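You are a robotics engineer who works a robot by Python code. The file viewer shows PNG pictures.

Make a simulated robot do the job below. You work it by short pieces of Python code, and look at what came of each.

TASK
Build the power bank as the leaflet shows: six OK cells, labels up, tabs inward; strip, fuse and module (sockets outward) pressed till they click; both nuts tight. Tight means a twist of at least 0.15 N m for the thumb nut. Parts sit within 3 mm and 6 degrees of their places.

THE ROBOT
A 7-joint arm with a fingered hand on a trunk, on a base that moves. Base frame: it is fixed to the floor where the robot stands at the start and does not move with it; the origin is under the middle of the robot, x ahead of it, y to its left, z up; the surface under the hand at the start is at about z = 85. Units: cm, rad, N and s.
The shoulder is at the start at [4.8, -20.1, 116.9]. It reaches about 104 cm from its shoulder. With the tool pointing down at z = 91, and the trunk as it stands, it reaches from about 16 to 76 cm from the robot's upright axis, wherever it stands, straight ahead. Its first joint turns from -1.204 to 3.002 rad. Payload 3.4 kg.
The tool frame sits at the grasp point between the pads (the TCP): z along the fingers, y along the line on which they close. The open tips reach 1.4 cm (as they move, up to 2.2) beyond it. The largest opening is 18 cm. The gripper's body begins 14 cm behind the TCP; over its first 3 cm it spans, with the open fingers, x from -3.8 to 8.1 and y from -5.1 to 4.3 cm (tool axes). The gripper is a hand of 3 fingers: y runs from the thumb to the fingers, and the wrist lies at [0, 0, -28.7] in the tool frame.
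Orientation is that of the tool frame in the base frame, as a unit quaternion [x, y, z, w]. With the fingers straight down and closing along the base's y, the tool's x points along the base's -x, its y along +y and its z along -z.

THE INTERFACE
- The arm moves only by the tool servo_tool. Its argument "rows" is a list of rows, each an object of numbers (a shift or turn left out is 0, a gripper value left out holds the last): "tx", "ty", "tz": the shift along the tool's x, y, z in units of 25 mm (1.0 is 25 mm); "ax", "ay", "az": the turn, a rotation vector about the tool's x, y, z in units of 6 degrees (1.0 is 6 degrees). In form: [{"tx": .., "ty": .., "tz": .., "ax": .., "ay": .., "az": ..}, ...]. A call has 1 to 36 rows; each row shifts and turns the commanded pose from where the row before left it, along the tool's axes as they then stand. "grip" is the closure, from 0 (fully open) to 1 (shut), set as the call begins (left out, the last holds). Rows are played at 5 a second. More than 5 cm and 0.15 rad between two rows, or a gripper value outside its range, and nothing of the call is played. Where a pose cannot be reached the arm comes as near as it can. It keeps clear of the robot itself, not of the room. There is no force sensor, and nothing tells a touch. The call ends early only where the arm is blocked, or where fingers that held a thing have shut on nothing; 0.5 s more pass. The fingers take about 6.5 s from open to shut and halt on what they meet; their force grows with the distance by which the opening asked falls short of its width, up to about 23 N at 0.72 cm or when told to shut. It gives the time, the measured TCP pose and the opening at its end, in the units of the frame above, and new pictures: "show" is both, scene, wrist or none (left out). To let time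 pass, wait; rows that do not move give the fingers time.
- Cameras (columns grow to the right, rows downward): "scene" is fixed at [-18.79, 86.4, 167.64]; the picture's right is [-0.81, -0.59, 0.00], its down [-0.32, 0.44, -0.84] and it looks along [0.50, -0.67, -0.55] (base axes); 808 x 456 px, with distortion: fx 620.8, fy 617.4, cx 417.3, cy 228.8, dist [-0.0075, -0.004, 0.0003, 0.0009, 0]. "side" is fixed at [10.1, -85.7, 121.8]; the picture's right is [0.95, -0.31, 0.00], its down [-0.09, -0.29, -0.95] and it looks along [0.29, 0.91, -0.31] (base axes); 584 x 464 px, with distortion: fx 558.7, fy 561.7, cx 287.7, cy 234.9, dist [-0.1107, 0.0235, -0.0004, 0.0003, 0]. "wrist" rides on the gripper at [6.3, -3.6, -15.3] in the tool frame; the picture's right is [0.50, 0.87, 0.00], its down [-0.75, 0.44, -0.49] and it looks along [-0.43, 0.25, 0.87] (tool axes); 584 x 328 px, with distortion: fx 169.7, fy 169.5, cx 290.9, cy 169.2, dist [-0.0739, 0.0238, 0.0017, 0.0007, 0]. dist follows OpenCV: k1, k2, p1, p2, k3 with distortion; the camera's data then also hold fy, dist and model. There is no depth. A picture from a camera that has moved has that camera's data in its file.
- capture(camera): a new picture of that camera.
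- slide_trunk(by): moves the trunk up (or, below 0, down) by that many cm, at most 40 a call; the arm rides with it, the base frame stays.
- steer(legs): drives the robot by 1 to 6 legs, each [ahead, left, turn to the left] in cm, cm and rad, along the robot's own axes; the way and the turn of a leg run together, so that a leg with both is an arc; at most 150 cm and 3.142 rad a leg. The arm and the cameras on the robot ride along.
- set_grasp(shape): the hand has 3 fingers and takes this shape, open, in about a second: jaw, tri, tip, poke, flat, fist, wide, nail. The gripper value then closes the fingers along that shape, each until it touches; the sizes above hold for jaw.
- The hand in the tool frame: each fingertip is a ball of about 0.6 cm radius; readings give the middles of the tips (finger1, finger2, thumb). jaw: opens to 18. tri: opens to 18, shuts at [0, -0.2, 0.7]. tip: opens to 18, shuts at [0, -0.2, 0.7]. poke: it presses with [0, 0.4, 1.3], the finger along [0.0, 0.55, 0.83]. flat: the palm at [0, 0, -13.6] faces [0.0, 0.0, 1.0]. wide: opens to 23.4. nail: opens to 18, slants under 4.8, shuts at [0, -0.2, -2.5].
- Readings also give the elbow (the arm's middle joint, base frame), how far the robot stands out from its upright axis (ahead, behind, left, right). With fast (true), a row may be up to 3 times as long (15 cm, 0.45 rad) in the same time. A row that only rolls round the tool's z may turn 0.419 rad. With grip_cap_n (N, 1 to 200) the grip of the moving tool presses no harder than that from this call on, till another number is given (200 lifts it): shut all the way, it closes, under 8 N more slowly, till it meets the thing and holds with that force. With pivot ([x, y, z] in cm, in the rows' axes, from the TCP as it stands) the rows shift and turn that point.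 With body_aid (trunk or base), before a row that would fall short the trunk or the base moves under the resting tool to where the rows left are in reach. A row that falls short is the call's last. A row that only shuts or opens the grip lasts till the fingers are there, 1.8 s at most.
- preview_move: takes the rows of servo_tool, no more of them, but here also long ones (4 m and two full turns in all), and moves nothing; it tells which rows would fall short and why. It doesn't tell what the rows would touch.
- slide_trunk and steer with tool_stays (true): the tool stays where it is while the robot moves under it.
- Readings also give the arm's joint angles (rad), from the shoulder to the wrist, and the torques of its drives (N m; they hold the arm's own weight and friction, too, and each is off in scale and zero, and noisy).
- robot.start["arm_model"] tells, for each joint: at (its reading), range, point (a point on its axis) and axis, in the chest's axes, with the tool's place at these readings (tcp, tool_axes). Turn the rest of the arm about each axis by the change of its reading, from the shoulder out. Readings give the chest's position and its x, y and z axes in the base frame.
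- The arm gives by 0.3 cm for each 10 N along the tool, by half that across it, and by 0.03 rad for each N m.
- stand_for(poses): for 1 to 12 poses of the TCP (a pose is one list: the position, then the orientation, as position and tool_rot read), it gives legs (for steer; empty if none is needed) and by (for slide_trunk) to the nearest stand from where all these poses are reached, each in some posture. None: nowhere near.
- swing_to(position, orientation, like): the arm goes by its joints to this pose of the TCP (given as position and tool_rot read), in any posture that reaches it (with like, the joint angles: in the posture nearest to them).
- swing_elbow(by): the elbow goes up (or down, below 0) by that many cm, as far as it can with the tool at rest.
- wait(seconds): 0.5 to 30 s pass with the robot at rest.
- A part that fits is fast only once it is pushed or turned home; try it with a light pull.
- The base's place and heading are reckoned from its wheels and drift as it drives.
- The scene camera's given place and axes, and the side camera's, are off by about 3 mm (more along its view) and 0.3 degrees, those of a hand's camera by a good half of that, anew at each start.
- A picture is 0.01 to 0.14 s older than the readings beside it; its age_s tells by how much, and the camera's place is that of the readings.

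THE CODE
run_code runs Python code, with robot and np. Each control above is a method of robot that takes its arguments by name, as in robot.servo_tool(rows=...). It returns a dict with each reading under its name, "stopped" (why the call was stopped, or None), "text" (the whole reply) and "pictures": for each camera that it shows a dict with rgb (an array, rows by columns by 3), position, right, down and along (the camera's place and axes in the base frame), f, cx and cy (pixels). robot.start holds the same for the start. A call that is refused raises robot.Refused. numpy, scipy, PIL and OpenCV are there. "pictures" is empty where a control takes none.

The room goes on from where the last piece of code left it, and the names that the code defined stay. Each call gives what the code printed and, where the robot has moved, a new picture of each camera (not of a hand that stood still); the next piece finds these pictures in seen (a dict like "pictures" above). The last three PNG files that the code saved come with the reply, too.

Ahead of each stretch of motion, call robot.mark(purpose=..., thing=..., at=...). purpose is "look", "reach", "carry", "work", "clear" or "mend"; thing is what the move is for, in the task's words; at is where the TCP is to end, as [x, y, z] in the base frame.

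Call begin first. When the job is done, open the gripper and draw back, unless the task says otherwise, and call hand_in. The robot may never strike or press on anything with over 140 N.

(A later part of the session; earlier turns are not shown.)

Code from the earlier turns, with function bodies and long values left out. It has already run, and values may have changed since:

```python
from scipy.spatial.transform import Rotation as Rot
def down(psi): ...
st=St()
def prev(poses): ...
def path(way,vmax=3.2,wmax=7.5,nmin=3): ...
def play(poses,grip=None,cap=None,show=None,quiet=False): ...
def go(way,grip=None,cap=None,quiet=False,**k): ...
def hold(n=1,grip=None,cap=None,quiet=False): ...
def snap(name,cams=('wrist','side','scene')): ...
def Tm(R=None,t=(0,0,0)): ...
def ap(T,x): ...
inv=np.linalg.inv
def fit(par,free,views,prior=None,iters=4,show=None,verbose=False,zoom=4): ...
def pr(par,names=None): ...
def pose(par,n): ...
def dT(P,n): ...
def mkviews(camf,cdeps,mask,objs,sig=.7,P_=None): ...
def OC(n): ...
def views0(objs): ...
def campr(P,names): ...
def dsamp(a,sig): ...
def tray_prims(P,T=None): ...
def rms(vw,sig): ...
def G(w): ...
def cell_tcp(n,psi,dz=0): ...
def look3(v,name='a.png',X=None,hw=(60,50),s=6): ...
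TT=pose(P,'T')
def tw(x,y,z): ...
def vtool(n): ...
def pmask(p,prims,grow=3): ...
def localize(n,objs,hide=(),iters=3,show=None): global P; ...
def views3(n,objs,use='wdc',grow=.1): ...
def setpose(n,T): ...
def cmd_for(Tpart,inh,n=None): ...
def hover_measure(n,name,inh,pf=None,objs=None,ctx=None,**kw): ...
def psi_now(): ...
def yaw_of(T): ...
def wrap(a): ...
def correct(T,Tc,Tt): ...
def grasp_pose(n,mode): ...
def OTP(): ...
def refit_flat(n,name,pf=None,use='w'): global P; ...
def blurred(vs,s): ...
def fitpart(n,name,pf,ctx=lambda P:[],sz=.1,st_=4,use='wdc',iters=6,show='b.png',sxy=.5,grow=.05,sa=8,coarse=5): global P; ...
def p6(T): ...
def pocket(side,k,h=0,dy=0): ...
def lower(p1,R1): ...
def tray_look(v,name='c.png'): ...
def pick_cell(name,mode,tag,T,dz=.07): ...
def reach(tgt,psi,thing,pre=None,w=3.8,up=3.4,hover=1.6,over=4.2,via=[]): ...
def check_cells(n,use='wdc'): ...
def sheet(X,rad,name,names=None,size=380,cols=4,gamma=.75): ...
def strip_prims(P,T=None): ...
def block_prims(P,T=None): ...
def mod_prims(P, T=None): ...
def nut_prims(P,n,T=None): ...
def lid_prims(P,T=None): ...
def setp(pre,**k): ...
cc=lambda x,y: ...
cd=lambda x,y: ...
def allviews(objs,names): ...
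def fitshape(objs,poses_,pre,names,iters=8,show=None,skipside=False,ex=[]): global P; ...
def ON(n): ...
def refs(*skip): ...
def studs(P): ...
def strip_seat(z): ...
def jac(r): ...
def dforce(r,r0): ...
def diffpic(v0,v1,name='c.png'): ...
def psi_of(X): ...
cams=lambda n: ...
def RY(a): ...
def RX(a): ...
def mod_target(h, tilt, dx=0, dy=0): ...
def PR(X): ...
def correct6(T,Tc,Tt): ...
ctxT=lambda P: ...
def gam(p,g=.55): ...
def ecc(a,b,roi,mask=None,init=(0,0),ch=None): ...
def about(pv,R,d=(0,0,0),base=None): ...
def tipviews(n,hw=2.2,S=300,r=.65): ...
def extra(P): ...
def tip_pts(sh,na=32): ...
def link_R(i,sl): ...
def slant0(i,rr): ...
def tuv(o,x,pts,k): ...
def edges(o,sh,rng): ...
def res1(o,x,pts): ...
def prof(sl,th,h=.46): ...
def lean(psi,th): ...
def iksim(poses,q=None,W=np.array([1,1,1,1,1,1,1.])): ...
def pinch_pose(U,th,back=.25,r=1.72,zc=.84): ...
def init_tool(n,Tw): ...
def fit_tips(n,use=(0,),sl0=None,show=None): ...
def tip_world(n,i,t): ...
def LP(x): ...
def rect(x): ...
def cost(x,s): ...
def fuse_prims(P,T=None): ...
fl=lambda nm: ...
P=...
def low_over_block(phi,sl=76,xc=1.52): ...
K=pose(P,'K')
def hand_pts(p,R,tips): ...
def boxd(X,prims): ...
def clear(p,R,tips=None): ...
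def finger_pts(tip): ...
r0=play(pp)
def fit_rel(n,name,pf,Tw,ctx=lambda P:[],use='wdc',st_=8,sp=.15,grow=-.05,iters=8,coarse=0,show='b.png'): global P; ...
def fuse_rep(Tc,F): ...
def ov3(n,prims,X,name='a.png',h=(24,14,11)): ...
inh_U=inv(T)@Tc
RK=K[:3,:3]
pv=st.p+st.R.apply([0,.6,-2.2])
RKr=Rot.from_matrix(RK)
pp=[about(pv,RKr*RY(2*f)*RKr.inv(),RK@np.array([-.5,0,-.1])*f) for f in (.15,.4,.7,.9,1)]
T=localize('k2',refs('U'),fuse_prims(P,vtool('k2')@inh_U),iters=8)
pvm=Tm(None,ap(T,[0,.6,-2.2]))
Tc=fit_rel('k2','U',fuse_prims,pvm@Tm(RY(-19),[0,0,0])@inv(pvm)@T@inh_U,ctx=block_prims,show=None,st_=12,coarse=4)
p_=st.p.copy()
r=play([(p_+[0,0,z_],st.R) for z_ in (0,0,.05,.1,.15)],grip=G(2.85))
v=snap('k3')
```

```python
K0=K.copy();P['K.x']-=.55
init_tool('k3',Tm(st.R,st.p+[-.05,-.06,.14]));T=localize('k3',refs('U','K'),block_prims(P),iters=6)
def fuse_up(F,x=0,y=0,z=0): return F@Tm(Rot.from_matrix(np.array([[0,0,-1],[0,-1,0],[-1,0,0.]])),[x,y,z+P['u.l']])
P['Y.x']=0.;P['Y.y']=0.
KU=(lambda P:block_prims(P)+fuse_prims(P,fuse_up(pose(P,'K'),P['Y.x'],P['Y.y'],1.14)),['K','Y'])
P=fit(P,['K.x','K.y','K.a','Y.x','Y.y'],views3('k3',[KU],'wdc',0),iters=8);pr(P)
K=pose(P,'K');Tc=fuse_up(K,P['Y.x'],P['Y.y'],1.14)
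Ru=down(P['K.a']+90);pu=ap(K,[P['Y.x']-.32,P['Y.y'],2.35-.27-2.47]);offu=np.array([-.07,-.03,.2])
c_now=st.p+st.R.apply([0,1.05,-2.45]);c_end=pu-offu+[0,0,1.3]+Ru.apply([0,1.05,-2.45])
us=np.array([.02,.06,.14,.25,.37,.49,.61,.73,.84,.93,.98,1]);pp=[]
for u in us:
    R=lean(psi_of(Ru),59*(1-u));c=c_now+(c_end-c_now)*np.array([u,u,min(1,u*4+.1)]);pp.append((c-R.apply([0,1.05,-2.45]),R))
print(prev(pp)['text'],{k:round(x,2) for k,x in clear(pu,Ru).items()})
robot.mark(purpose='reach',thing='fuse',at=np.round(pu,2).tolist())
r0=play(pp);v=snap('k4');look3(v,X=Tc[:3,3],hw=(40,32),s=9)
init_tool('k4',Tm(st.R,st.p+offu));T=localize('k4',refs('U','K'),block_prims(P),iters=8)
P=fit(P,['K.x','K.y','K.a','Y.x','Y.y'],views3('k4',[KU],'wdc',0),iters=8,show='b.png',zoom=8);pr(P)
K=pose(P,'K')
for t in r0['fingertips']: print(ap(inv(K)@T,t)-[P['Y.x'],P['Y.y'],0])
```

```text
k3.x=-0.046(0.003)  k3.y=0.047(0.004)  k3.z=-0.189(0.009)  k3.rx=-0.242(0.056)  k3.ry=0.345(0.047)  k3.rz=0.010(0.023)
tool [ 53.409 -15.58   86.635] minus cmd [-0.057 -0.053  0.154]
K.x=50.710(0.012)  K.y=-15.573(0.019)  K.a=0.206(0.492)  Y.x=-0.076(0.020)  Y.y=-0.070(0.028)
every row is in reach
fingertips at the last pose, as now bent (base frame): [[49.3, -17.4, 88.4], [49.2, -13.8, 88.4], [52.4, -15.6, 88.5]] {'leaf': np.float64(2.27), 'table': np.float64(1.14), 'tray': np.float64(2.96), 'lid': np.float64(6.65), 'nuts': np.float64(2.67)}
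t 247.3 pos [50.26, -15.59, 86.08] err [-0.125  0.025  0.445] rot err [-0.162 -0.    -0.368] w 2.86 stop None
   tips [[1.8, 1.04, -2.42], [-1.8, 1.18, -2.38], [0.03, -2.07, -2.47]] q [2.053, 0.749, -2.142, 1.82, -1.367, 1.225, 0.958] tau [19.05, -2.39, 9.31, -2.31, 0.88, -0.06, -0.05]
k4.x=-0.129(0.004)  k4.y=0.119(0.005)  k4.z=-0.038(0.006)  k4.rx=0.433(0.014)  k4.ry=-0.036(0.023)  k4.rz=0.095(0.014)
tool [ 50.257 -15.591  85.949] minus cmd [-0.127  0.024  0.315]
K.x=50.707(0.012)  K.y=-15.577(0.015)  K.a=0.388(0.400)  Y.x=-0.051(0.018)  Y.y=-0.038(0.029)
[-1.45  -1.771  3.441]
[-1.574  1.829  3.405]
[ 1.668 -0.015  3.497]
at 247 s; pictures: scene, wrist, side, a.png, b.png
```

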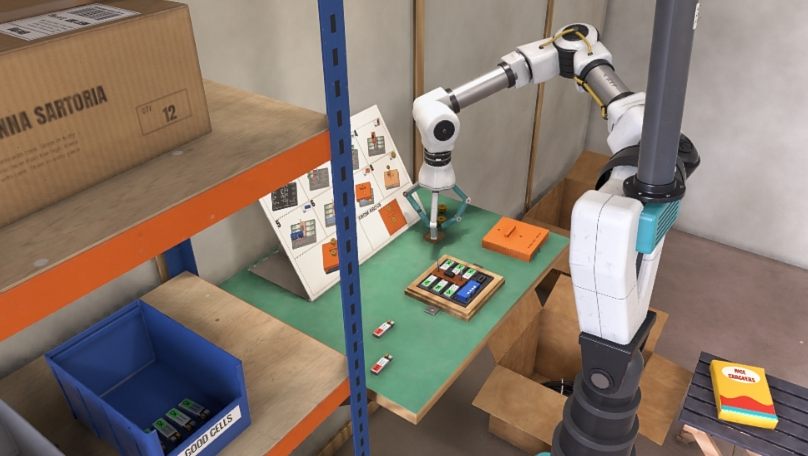

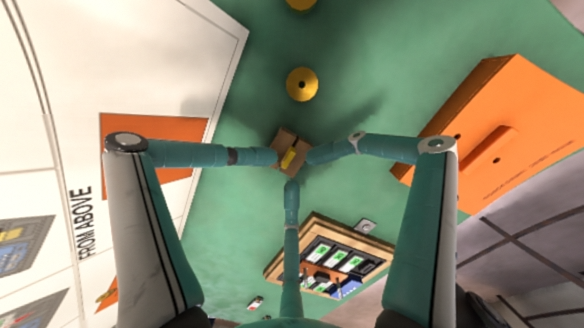

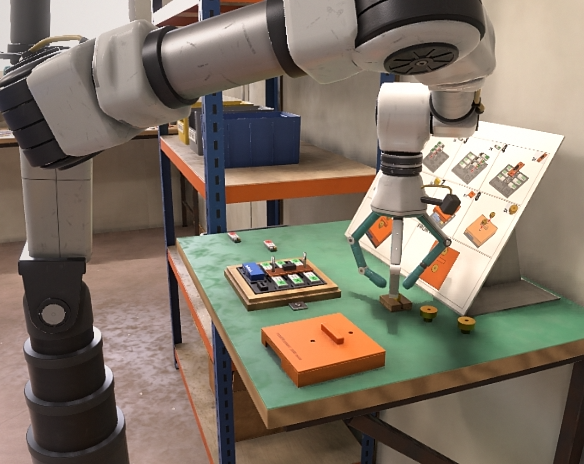

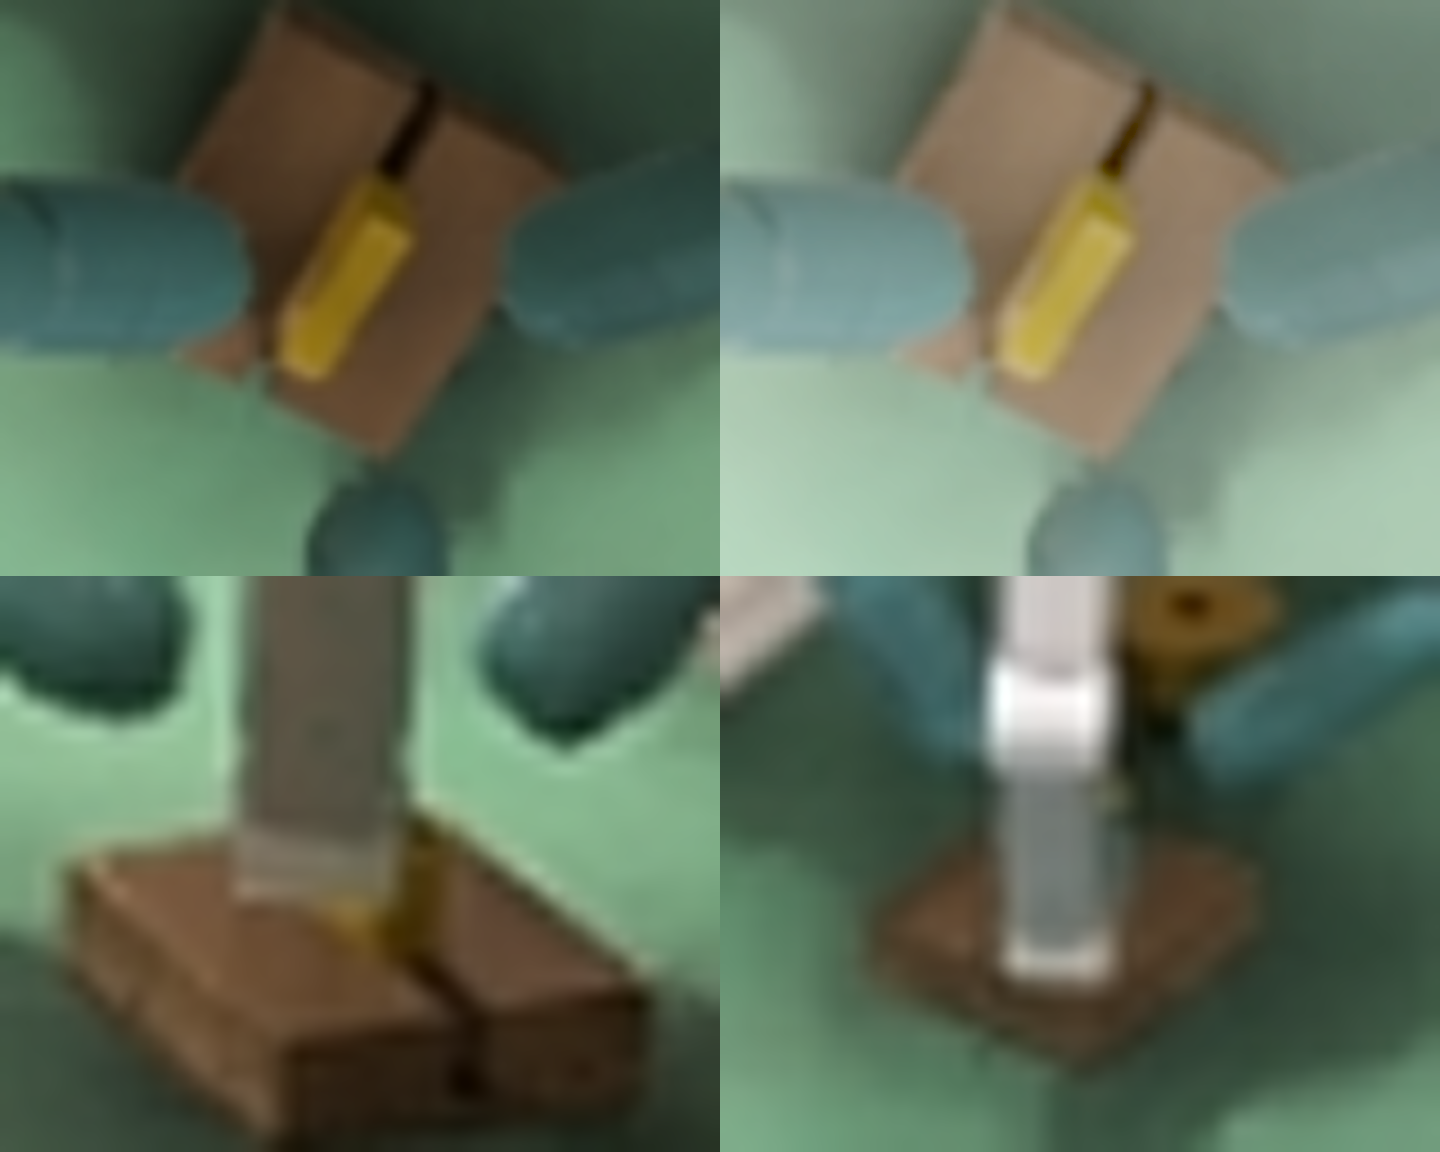

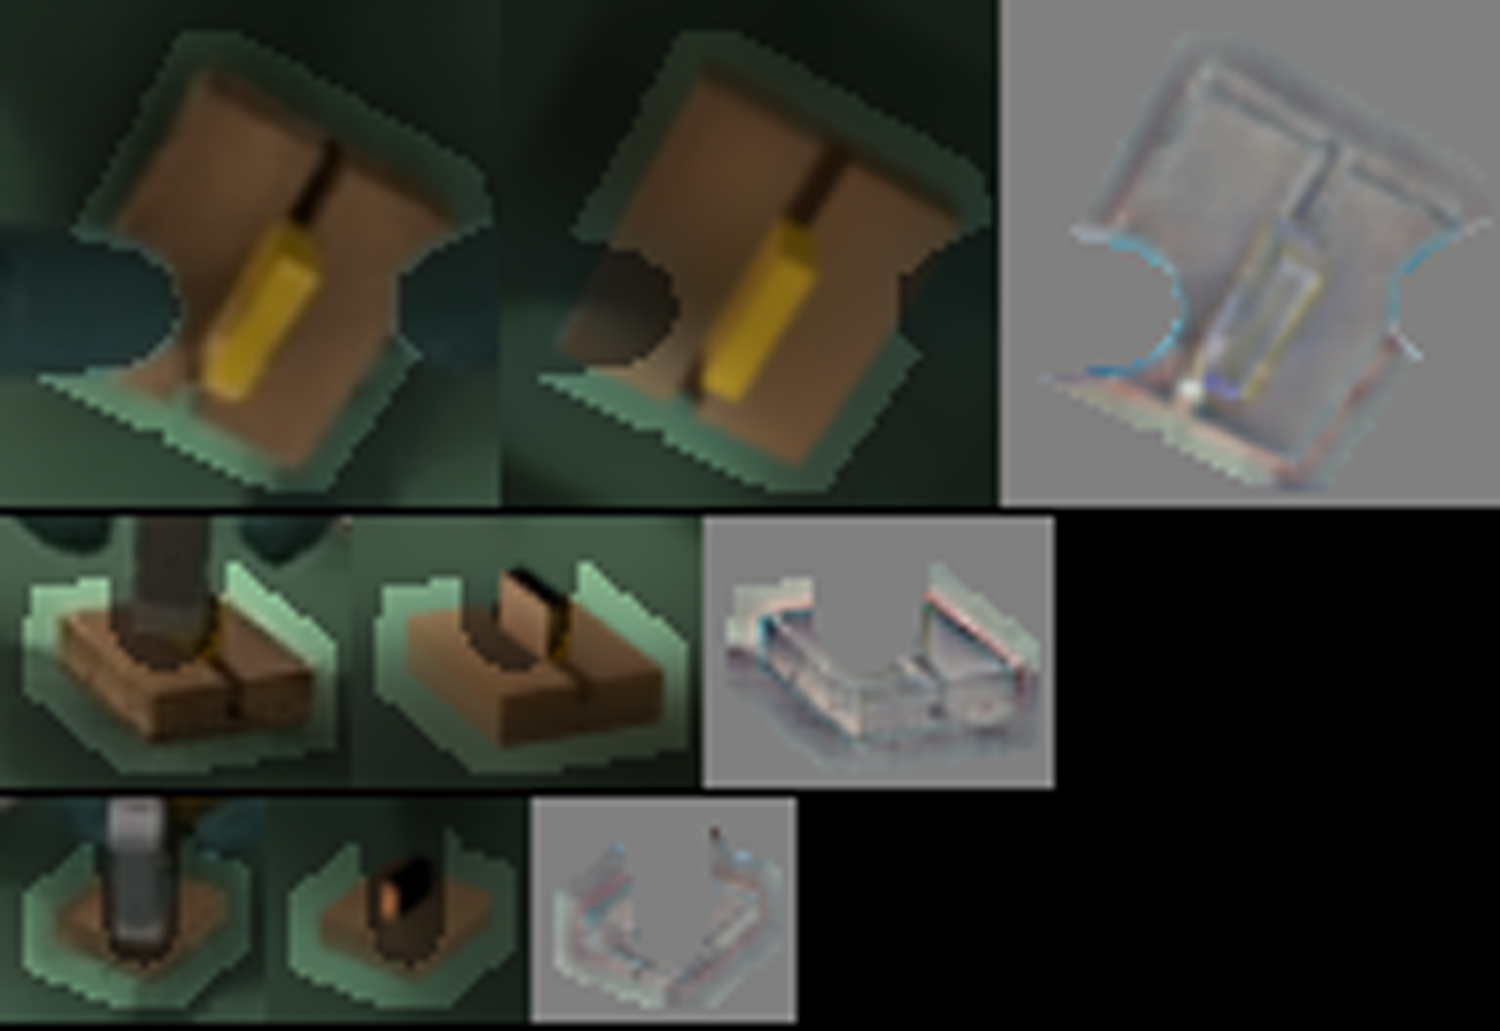

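```python
p_=st.p.copy();d=np.array([.06,-.02,-1.37])
play([(p_+d*f,st.R) for f in (.1,.3,.6,.85,1)],grip=G(2.1))
r=hold(1,grip=1,cap=7);print(100*dforce(r,r0))
v=snap('k5');Tc=fuse_up(K,P['Y.x'],P['Y.y'],1.14)
init_tool('k5',Tm(None,d)@vtool('k4'));T=localize('k5',refs('U','K'),block_prims(P),iters=6)
Tc=fit_rel('k5','U',fuse_prims,Tc,ctx=block_prims,use='w');fuse_rep(Tc,K);inh_U=inv(T)@Tc;ov3('k5',fuse_prims(P,Tc)+block_prims(P),Tc[:3,3],h=(30,18,14))
```

```text
t 248.6 pos [50.36, -15.56, 84.63] err [-0.085  0.075  0.365] rot err [-0.162 -0.    -0.368] w 2.13 stop None
   tips [[1.54, 0.82, -2.42], [-1.54, 0.96, -2.56], [-0.02, -1.69, -2.46]] q [2.039, 0.738, -2.166, 1.813, -1.377, 1.196, 0.958] tau [20.03, -2.62, 9.09, -1.85, 0.62, -0.18, 0.02]
t 250.0 pos [50.36, -15.56, 84.63] err [-0.085  0.075  0.365] rot err [-0.162 -0.    -0.368] w 0.72 stop None
   tips [[0.57, 0.45, -2.65], [-0.59, 0.51, -2.77], [0.0, -0.85, -2.55]] q [2.039, 0.738, -2.166, 1.813, -1.377, 1.194, 0.958] tau [20.29, -2.15, 8.88, -2.15, 0.78, -0.14, -0.07]
[ 0.365 -0.105  0.262]
k5.x=-0.150(0.003)  k5.y=-0.083(0.004)  k5.z=0.071(0.005)  k5.rx=0.316(0.013)  k5.ry=-0.097(0.018)  k5.rz=0.143(0.012)
tool [ 50.37  -15.636  84.547] minus cmd [-0.075 -0.001  0.282]
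Z.x=-0.063(0.099)  Z.y=-0.061(0.063)  Z.z=0.045(0.051)  Z.rx=0.683(2.343)  Z.ry=4.800(3.880)  Z.rz=0.209(3.208)
centre [-0.096  0.023  1.809] tilt x -4.8 y 0.2 yaw -0.7 blade tips [[0.0, -0.71, 0.56], [0.02, 0.74, 0.55]]
at 250 s; pictures: scene, wrist, side, b.png, a.png
```

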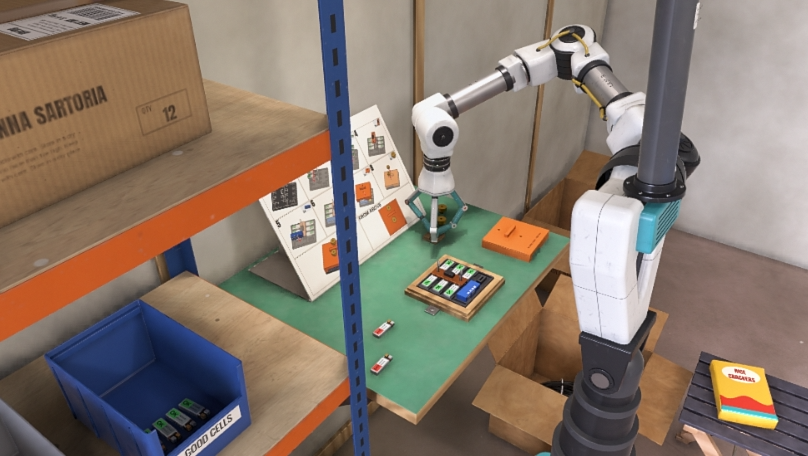

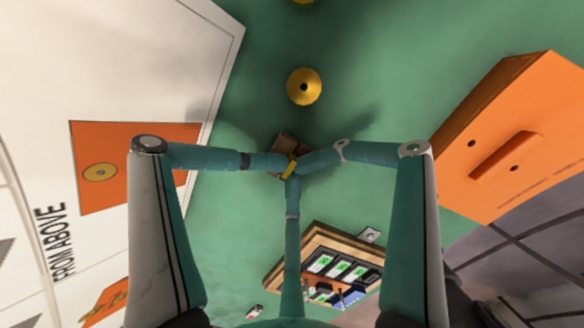

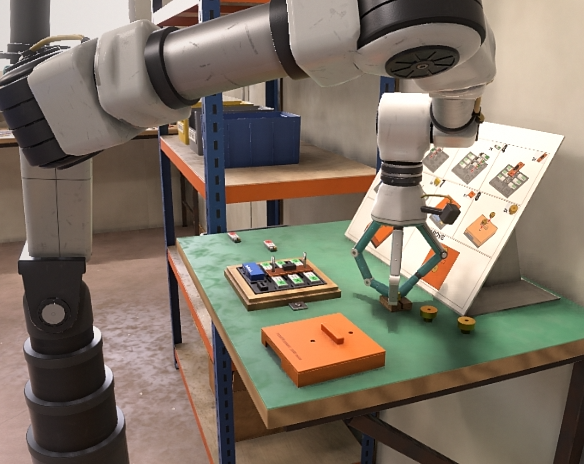

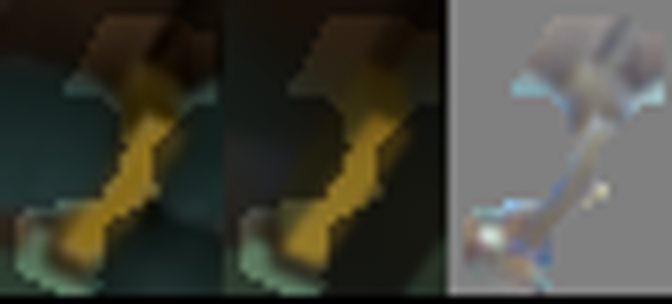

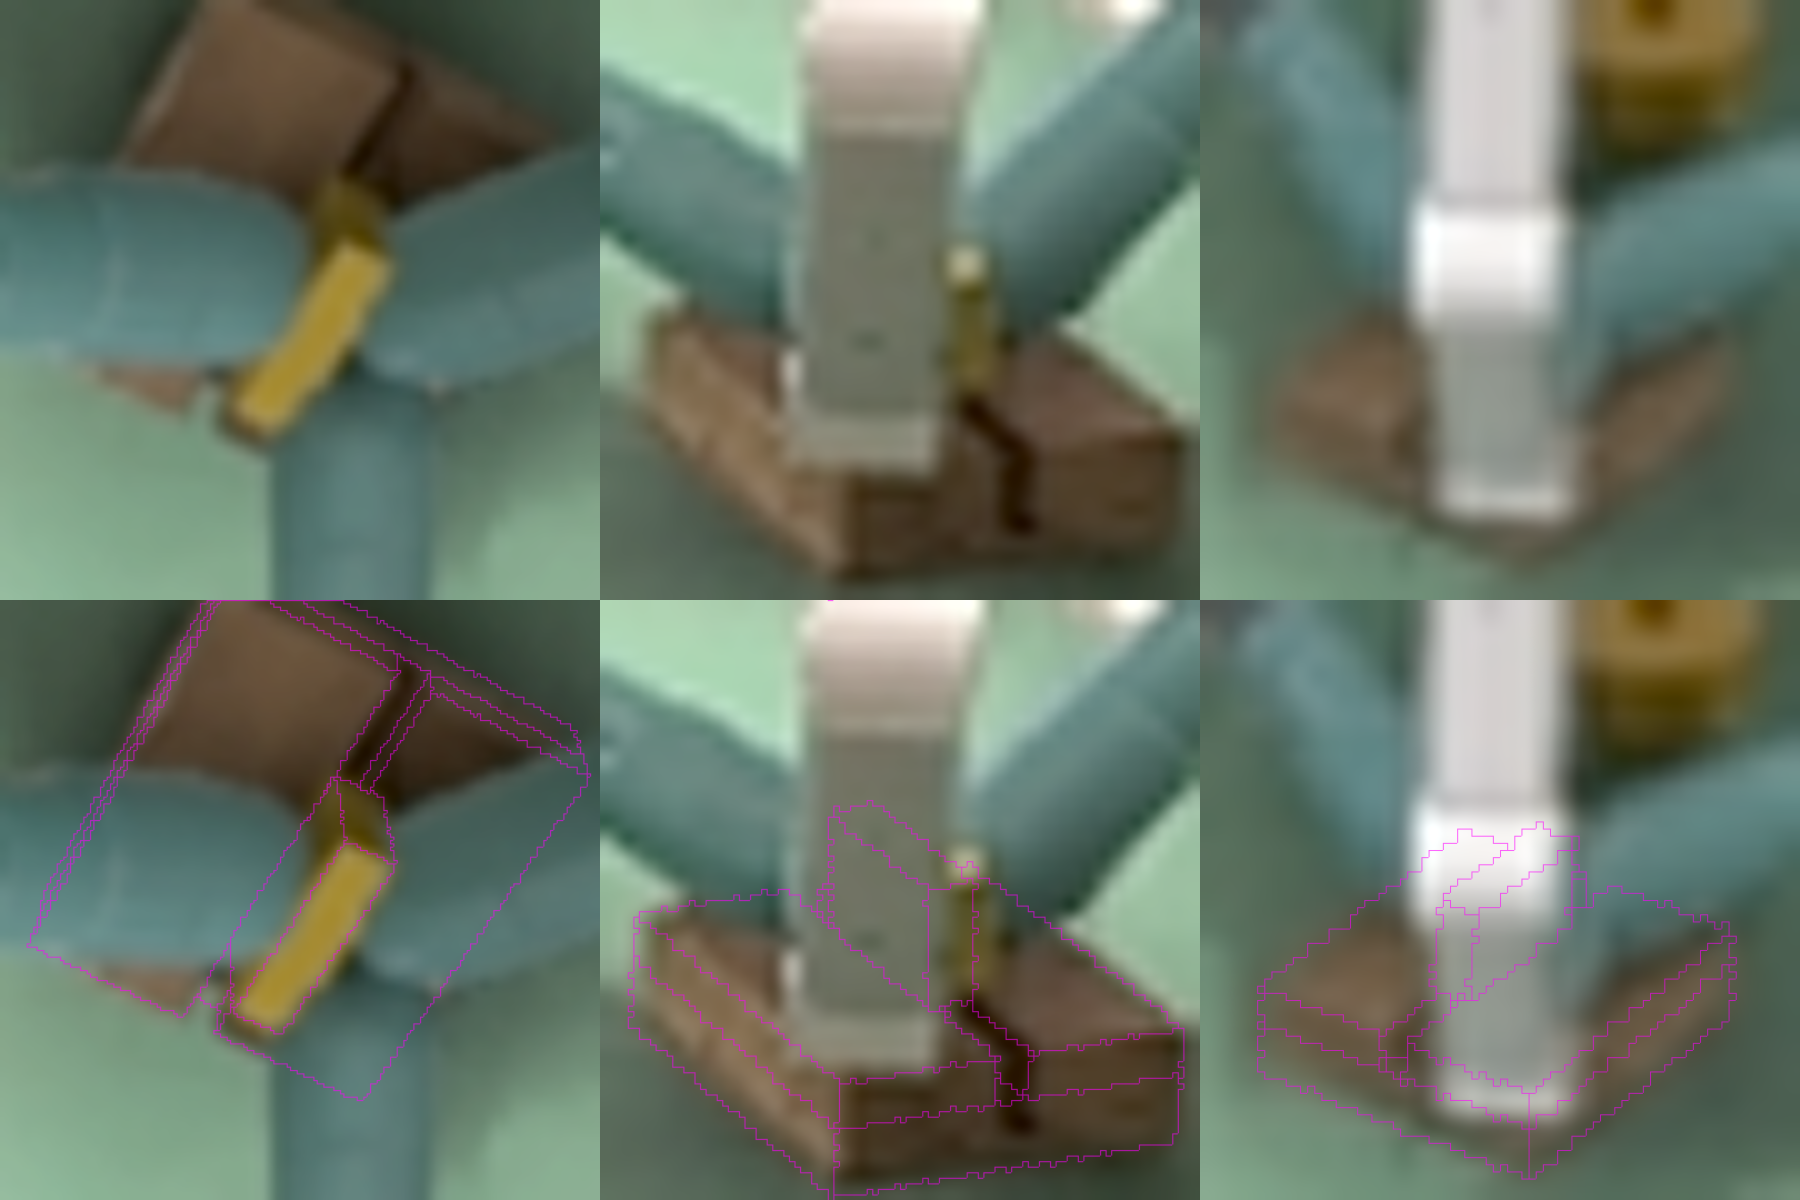

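```python
FH=TT@Tm(None,[P['t.fx'],P['t.fy'],0])
robot.mark(purpose='carry',thing='fuse',at=np.round(ap(FH,[-.33,0,2.37+.94-2.47]),2).tolist())
pv=ap(K,[0,0,.9])-[-.07,0,.28]
r=play([about(pv,RY(a),np.array([0,0,z_])) for a,z_ in ((2,.1),(4,.35),(5,.75),(5,1.3),(5,1.8))]);print(100*dforce(r,r0))
v=snap('k6')
init_tool('k6',Tm(st.R,st.p+[-.08,0,.28]));T=localize('k6',refs('U','K'),block_prims(P),iters=8)
Tc=fit_rel('k6','U',fuse_prims,T@inh_U,ctx=block_prims,use='w',show=None);fuse_rep(Tc,K);ov3('k6',fuse_prims(P,Tc)+block_prims(P),Tc[:3,3]-[0,0,1],h=(30,20,15))
```

```text
t 251.5 pos [50.21, -15.67, 86.38] err [-0.124 -0.035  0.282] rot err [-0.103  0.106 -0.282] w 0.71 stop None
   tips [[0.49, 0.48, -2.59], [-0.59, 0.51, -2.77], [0.0, -0.85, -2.55]] q [2.033, 0.724, -2.14, 1.738, -1.274, 1.279, 0.876] tau [20.98, -2.39, 9.39, -2.24, 0.84, -0.01, -0.15]
[ 0.296 -0.46   1.87 ]
k6.x=-0.129(0.004)  k6.y=-0.035(0.004)  k6.z=-0.040(0.006)  k6.rx=0.388(0.013)  k6.ry=-0.070(0.024)  k6.rz=-0.003(0.012)
tool [ 50.258 -15.642  86.31 ] minus cmd [-0.077 -0.007  0.212]
Z.x=0.003(0.103)  Z.y=-0.014(0.058)  Z.z=0.030(0.040)  Z.rx=-1.807(1.740)  Z.ry=-0.582(2.088)  Z.rz=1.116(2.621)
centre [-0.047  0.02   3.54 ] tilt x 0.8 y 1.1 yaw 1.0 blade tips [[-0.05, -0.73, 2.3], [-0.08, 0.72, 2.27]]
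at 251 s; pictures: scene, wrist, side, a.png
```

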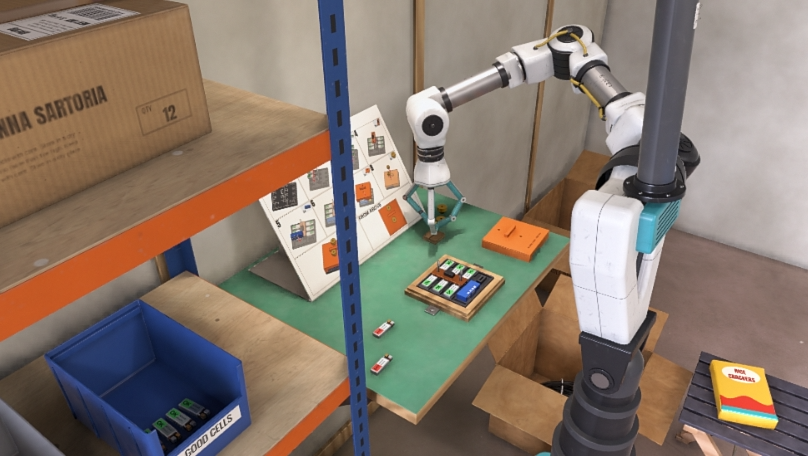

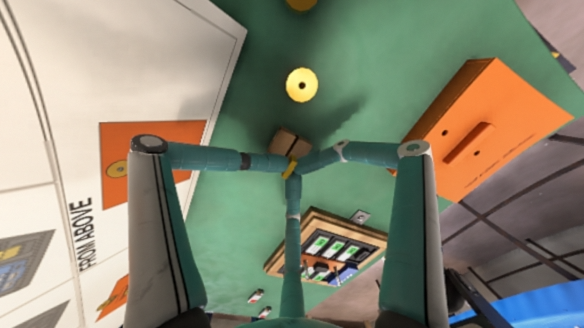

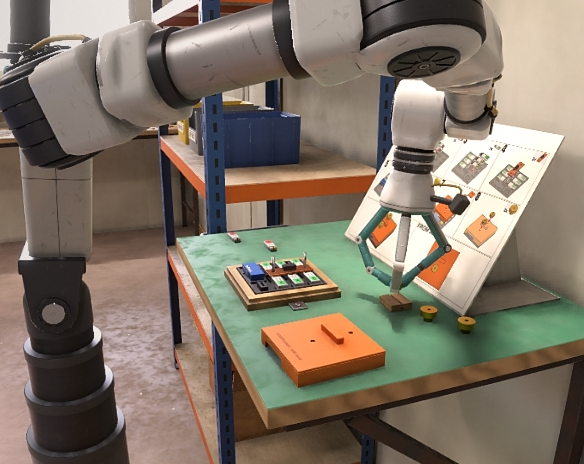

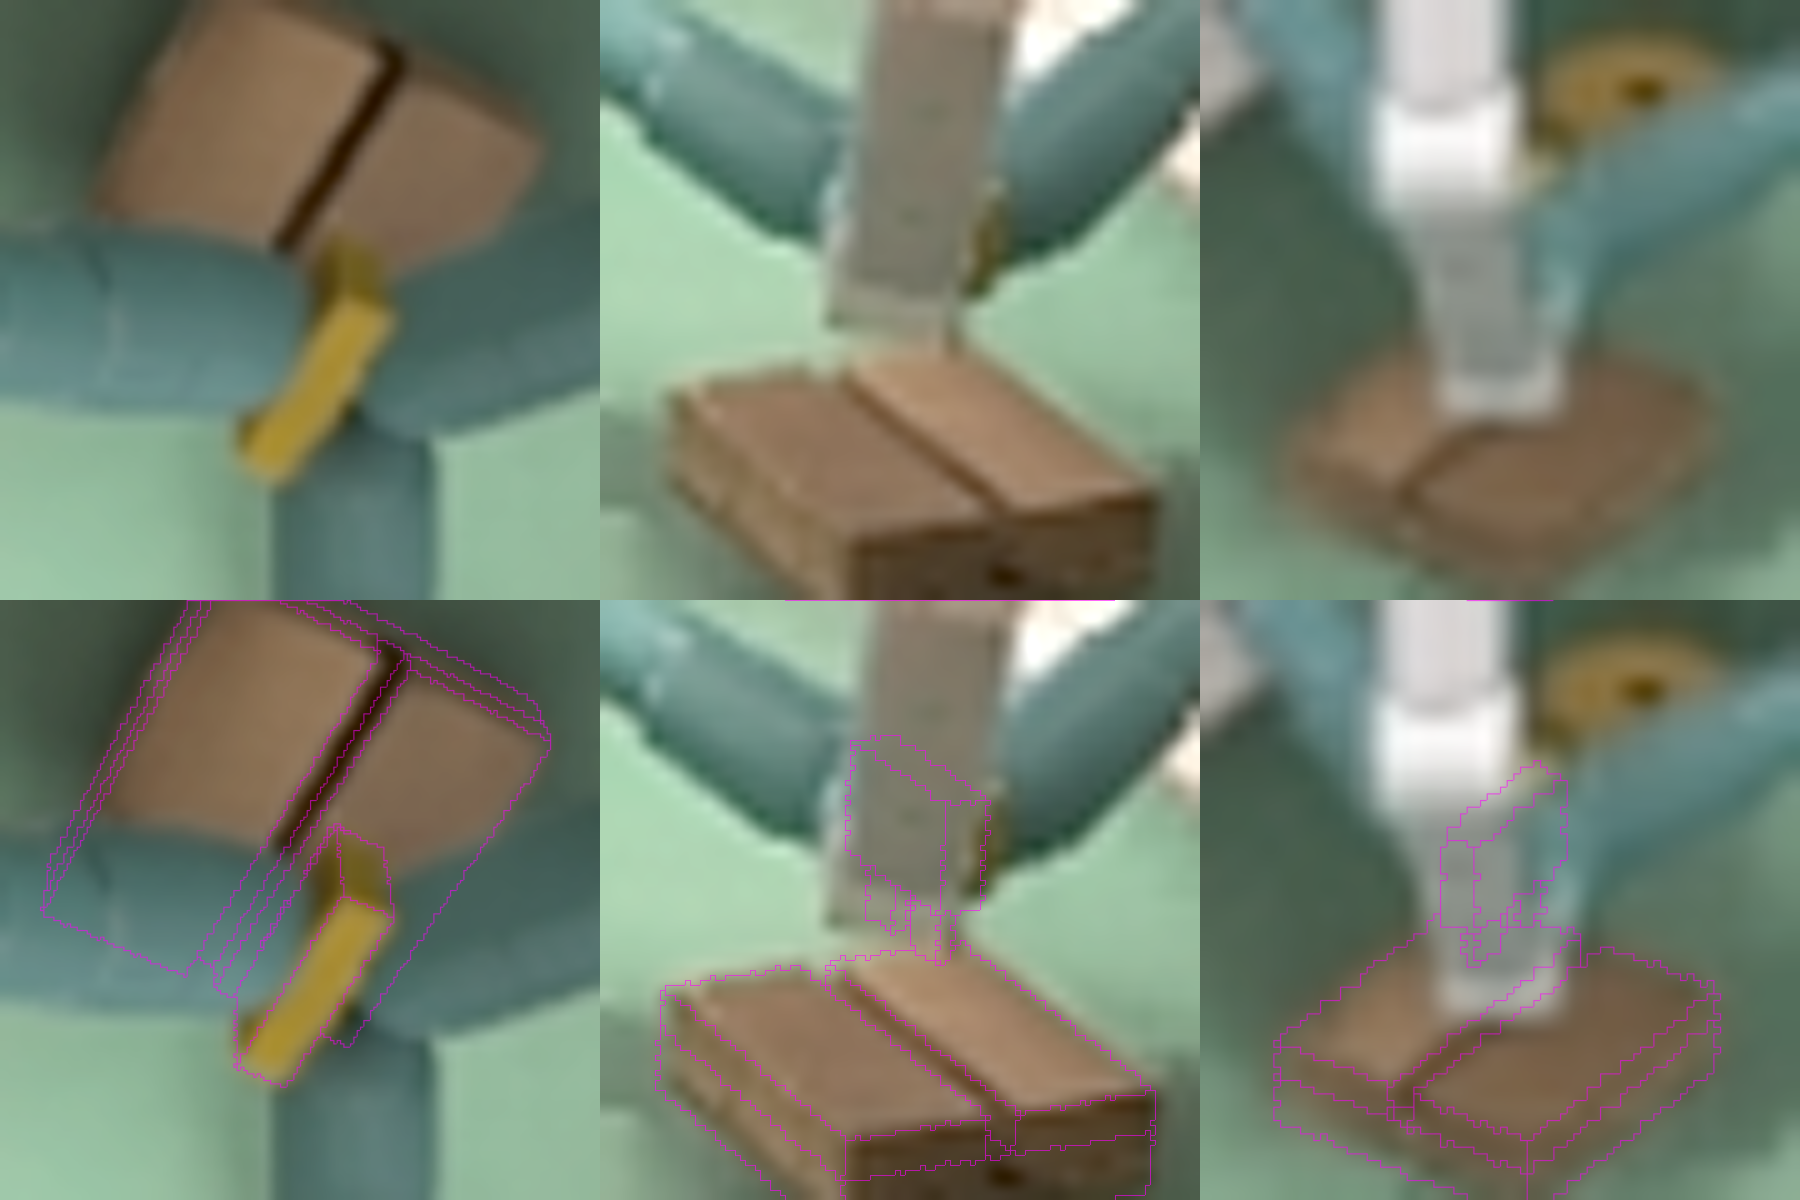

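```python
import inspect
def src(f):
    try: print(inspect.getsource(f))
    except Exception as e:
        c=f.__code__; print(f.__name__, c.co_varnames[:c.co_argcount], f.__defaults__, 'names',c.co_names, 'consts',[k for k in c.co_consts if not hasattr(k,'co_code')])
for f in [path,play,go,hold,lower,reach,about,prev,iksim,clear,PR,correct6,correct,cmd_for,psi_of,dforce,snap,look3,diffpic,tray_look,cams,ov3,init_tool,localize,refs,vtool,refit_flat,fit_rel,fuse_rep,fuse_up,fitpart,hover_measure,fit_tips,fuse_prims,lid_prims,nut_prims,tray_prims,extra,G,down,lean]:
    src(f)
print(st.p, st.R.as_quat())
print(T); print(Tc); print(FH)
```

```text
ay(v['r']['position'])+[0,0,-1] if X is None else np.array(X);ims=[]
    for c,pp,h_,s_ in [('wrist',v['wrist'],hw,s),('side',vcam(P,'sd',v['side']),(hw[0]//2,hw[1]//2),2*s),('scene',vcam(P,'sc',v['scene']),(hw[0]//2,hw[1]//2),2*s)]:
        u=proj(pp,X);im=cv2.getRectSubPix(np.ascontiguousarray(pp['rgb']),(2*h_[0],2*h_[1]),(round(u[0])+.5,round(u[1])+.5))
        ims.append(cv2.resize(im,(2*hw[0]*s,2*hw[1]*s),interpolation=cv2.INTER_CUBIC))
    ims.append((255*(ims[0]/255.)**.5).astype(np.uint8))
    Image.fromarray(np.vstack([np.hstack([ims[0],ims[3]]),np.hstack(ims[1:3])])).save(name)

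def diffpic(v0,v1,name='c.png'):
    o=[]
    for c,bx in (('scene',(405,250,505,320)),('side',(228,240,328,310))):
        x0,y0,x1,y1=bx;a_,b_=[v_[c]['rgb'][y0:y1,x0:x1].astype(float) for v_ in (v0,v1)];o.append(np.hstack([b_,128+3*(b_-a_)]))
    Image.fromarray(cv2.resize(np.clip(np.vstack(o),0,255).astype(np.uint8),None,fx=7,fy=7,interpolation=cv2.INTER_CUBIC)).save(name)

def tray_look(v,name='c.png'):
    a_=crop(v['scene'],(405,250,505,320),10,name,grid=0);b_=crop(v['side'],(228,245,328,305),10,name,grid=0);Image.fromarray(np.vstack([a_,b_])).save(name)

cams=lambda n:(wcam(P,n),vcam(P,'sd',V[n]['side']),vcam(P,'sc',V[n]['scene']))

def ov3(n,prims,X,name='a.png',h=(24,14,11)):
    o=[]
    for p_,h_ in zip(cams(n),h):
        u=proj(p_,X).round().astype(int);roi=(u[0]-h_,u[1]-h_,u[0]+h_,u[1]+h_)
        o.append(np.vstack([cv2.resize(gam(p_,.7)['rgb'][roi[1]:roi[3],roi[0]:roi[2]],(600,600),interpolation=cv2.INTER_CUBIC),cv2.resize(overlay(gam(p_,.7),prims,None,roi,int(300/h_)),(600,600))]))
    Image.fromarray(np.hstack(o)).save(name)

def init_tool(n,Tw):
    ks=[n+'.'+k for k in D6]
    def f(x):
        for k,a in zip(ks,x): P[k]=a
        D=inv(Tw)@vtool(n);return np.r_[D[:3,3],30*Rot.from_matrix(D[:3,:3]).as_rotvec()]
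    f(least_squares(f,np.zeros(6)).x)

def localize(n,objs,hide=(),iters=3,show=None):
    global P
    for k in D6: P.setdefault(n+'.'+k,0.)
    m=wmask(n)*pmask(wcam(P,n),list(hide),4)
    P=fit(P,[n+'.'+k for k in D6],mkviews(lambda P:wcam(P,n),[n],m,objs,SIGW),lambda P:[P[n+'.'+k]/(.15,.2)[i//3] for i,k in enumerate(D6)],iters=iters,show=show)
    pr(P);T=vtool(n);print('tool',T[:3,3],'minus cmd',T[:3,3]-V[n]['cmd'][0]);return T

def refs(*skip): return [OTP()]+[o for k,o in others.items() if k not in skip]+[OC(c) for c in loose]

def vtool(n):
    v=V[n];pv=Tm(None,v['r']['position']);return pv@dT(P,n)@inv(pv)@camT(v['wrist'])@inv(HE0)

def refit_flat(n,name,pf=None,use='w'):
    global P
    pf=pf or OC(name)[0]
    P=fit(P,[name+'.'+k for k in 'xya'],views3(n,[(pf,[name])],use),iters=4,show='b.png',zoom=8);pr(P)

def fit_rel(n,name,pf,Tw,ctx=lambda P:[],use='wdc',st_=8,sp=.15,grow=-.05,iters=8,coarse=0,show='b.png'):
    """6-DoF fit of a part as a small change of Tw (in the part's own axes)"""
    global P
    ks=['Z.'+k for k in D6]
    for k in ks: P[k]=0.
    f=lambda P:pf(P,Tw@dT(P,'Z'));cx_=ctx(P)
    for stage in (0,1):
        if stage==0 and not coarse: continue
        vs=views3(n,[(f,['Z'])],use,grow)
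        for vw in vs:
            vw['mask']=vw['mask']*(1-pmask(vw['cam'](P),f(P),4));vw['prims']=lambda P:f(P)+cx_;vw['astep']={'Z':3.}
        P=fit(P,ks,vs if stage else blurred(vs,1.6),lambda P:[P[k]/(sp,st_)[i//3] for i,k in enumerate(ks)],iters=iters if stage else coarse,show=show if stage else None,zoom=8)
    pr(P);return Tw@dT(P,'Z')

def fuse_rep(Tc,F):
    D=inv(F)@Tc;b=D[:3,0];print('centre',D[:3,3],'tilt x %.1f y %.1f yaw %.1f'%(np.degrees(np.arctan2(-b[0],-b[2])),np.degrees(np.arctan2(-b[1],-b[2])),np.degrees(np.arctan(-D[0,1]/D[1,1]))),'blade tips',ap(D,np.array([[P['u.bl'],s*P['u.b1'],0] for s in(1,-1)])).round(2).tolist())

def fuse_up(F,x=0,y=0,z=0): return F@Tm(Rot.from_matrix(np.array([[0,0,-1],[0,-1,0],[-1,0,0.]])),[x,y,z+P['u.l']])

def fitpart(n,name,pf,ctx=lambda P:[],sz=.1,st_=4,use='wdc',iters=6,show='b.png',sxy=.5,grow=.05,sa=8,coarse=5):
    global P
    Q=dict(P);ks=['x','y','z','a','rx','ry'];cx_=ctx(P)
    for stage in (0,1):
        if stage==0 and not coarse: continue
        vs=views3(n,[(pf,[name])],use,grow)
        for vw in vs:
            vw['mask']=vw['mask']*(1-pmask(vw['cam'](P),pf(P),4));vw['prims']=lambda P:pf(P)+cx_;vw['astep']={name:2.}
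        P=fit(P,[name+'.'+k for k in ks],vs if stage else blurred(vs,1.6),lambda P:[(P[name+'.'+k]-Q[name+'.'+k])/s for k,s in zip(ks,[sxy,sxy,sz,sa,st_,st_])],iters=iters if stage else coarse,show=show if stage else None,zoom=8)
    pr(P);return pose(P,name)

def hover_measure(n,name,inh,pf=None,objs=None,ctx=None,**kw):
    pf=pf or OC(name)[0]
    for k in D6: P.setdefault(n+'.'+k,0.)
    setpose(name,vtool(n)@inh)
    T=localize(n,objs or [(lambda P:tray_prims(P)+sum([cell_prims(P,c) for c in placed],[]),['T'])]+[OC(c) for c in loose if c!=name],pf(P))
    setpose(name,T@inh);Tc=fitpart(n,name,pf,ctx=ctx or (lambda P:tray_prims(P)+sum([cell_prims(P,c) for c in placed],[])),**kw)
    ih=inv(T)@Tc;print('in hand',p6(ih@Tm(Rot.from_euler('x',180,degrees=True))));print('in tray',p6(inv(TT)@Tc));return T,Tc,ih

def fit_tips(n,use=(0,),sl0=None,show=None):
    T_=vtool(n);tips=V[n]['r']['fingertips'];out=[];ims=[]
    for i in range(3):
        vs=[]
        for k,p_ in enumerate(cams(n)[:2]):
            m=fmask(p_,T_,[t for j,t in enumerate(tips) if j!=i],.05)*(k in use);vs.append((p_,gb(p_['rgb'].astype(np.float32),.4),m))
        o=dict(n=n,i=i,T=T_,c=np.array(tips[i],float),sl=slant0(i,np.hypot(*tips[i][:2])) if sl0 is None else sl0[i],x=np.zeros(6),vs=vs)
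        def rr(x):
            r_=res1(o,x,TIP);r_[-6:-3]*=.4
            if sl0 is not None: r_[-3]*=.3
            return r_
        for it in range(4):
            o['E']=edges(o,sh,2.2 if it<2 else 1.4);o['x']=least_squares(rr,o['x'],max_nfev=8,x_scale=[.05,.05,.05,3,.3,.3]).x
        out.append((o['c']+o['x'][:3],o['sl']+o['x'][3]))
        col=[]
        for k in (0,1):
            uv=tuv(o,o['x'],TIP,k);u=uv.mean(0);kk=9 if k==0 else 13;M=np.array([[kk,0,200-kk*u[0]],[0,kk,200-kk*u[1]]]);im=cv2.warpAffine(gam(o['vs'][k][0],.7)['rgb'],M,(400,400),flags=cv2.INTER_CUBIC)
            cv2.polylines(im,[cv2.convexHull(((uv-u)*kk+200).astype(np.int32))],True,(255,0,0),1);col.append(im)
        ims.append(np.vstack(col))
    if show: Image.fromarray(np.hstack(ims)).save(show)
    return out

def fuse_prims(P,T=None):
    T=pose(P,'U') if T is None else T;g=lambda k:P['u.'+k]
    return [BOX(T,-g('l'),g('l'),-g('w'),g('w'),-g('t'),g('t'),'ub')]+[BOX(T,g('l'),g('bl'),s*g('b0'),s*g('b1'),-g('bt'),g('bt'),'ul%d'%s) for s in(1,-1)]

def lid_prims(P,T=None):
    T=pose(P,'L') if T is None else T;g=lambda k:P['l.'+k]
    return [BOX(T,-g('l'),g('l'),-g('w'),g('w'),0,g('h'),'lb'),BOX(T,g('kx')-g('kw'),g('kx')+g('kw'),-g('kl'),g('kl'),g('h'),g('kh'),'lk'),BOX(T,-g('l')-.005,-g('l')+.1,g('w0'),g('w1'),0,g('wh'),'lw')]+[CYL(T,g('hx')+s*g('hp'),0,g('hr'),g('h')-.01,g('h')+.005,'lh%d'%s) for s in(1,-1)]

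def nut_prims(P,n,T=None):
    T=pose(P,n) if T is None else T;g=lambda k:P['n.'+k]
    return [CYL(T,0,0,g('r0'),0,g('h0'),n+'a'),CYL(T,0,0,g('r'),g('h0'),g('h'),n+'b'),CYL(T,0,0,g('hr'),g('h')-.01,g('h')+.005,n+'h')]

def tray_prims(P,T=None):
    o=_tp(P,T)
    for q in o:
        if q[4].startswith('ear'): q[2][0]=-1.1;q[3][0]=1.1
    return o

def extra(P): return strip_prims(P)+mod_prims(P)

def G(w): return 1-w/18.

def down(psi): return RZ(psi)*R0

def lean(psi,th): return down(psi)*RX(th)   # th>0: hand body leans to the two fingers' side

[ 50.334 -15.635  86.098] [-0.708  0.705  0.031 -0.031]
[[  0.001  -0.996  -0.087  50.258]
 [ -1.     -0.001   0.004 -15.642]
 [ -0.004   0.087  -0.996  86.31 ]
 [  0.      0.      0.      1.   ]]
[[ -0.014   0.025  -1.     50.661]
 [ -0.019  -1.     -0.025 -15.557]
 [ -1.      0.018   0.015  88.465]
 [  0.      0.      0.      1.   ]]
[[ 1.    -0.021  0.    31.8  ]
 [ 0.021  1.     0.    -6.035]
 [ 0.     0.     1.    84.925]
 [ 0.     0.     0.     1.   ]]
at 251 s; pictures: none, as the robot has not moved
```

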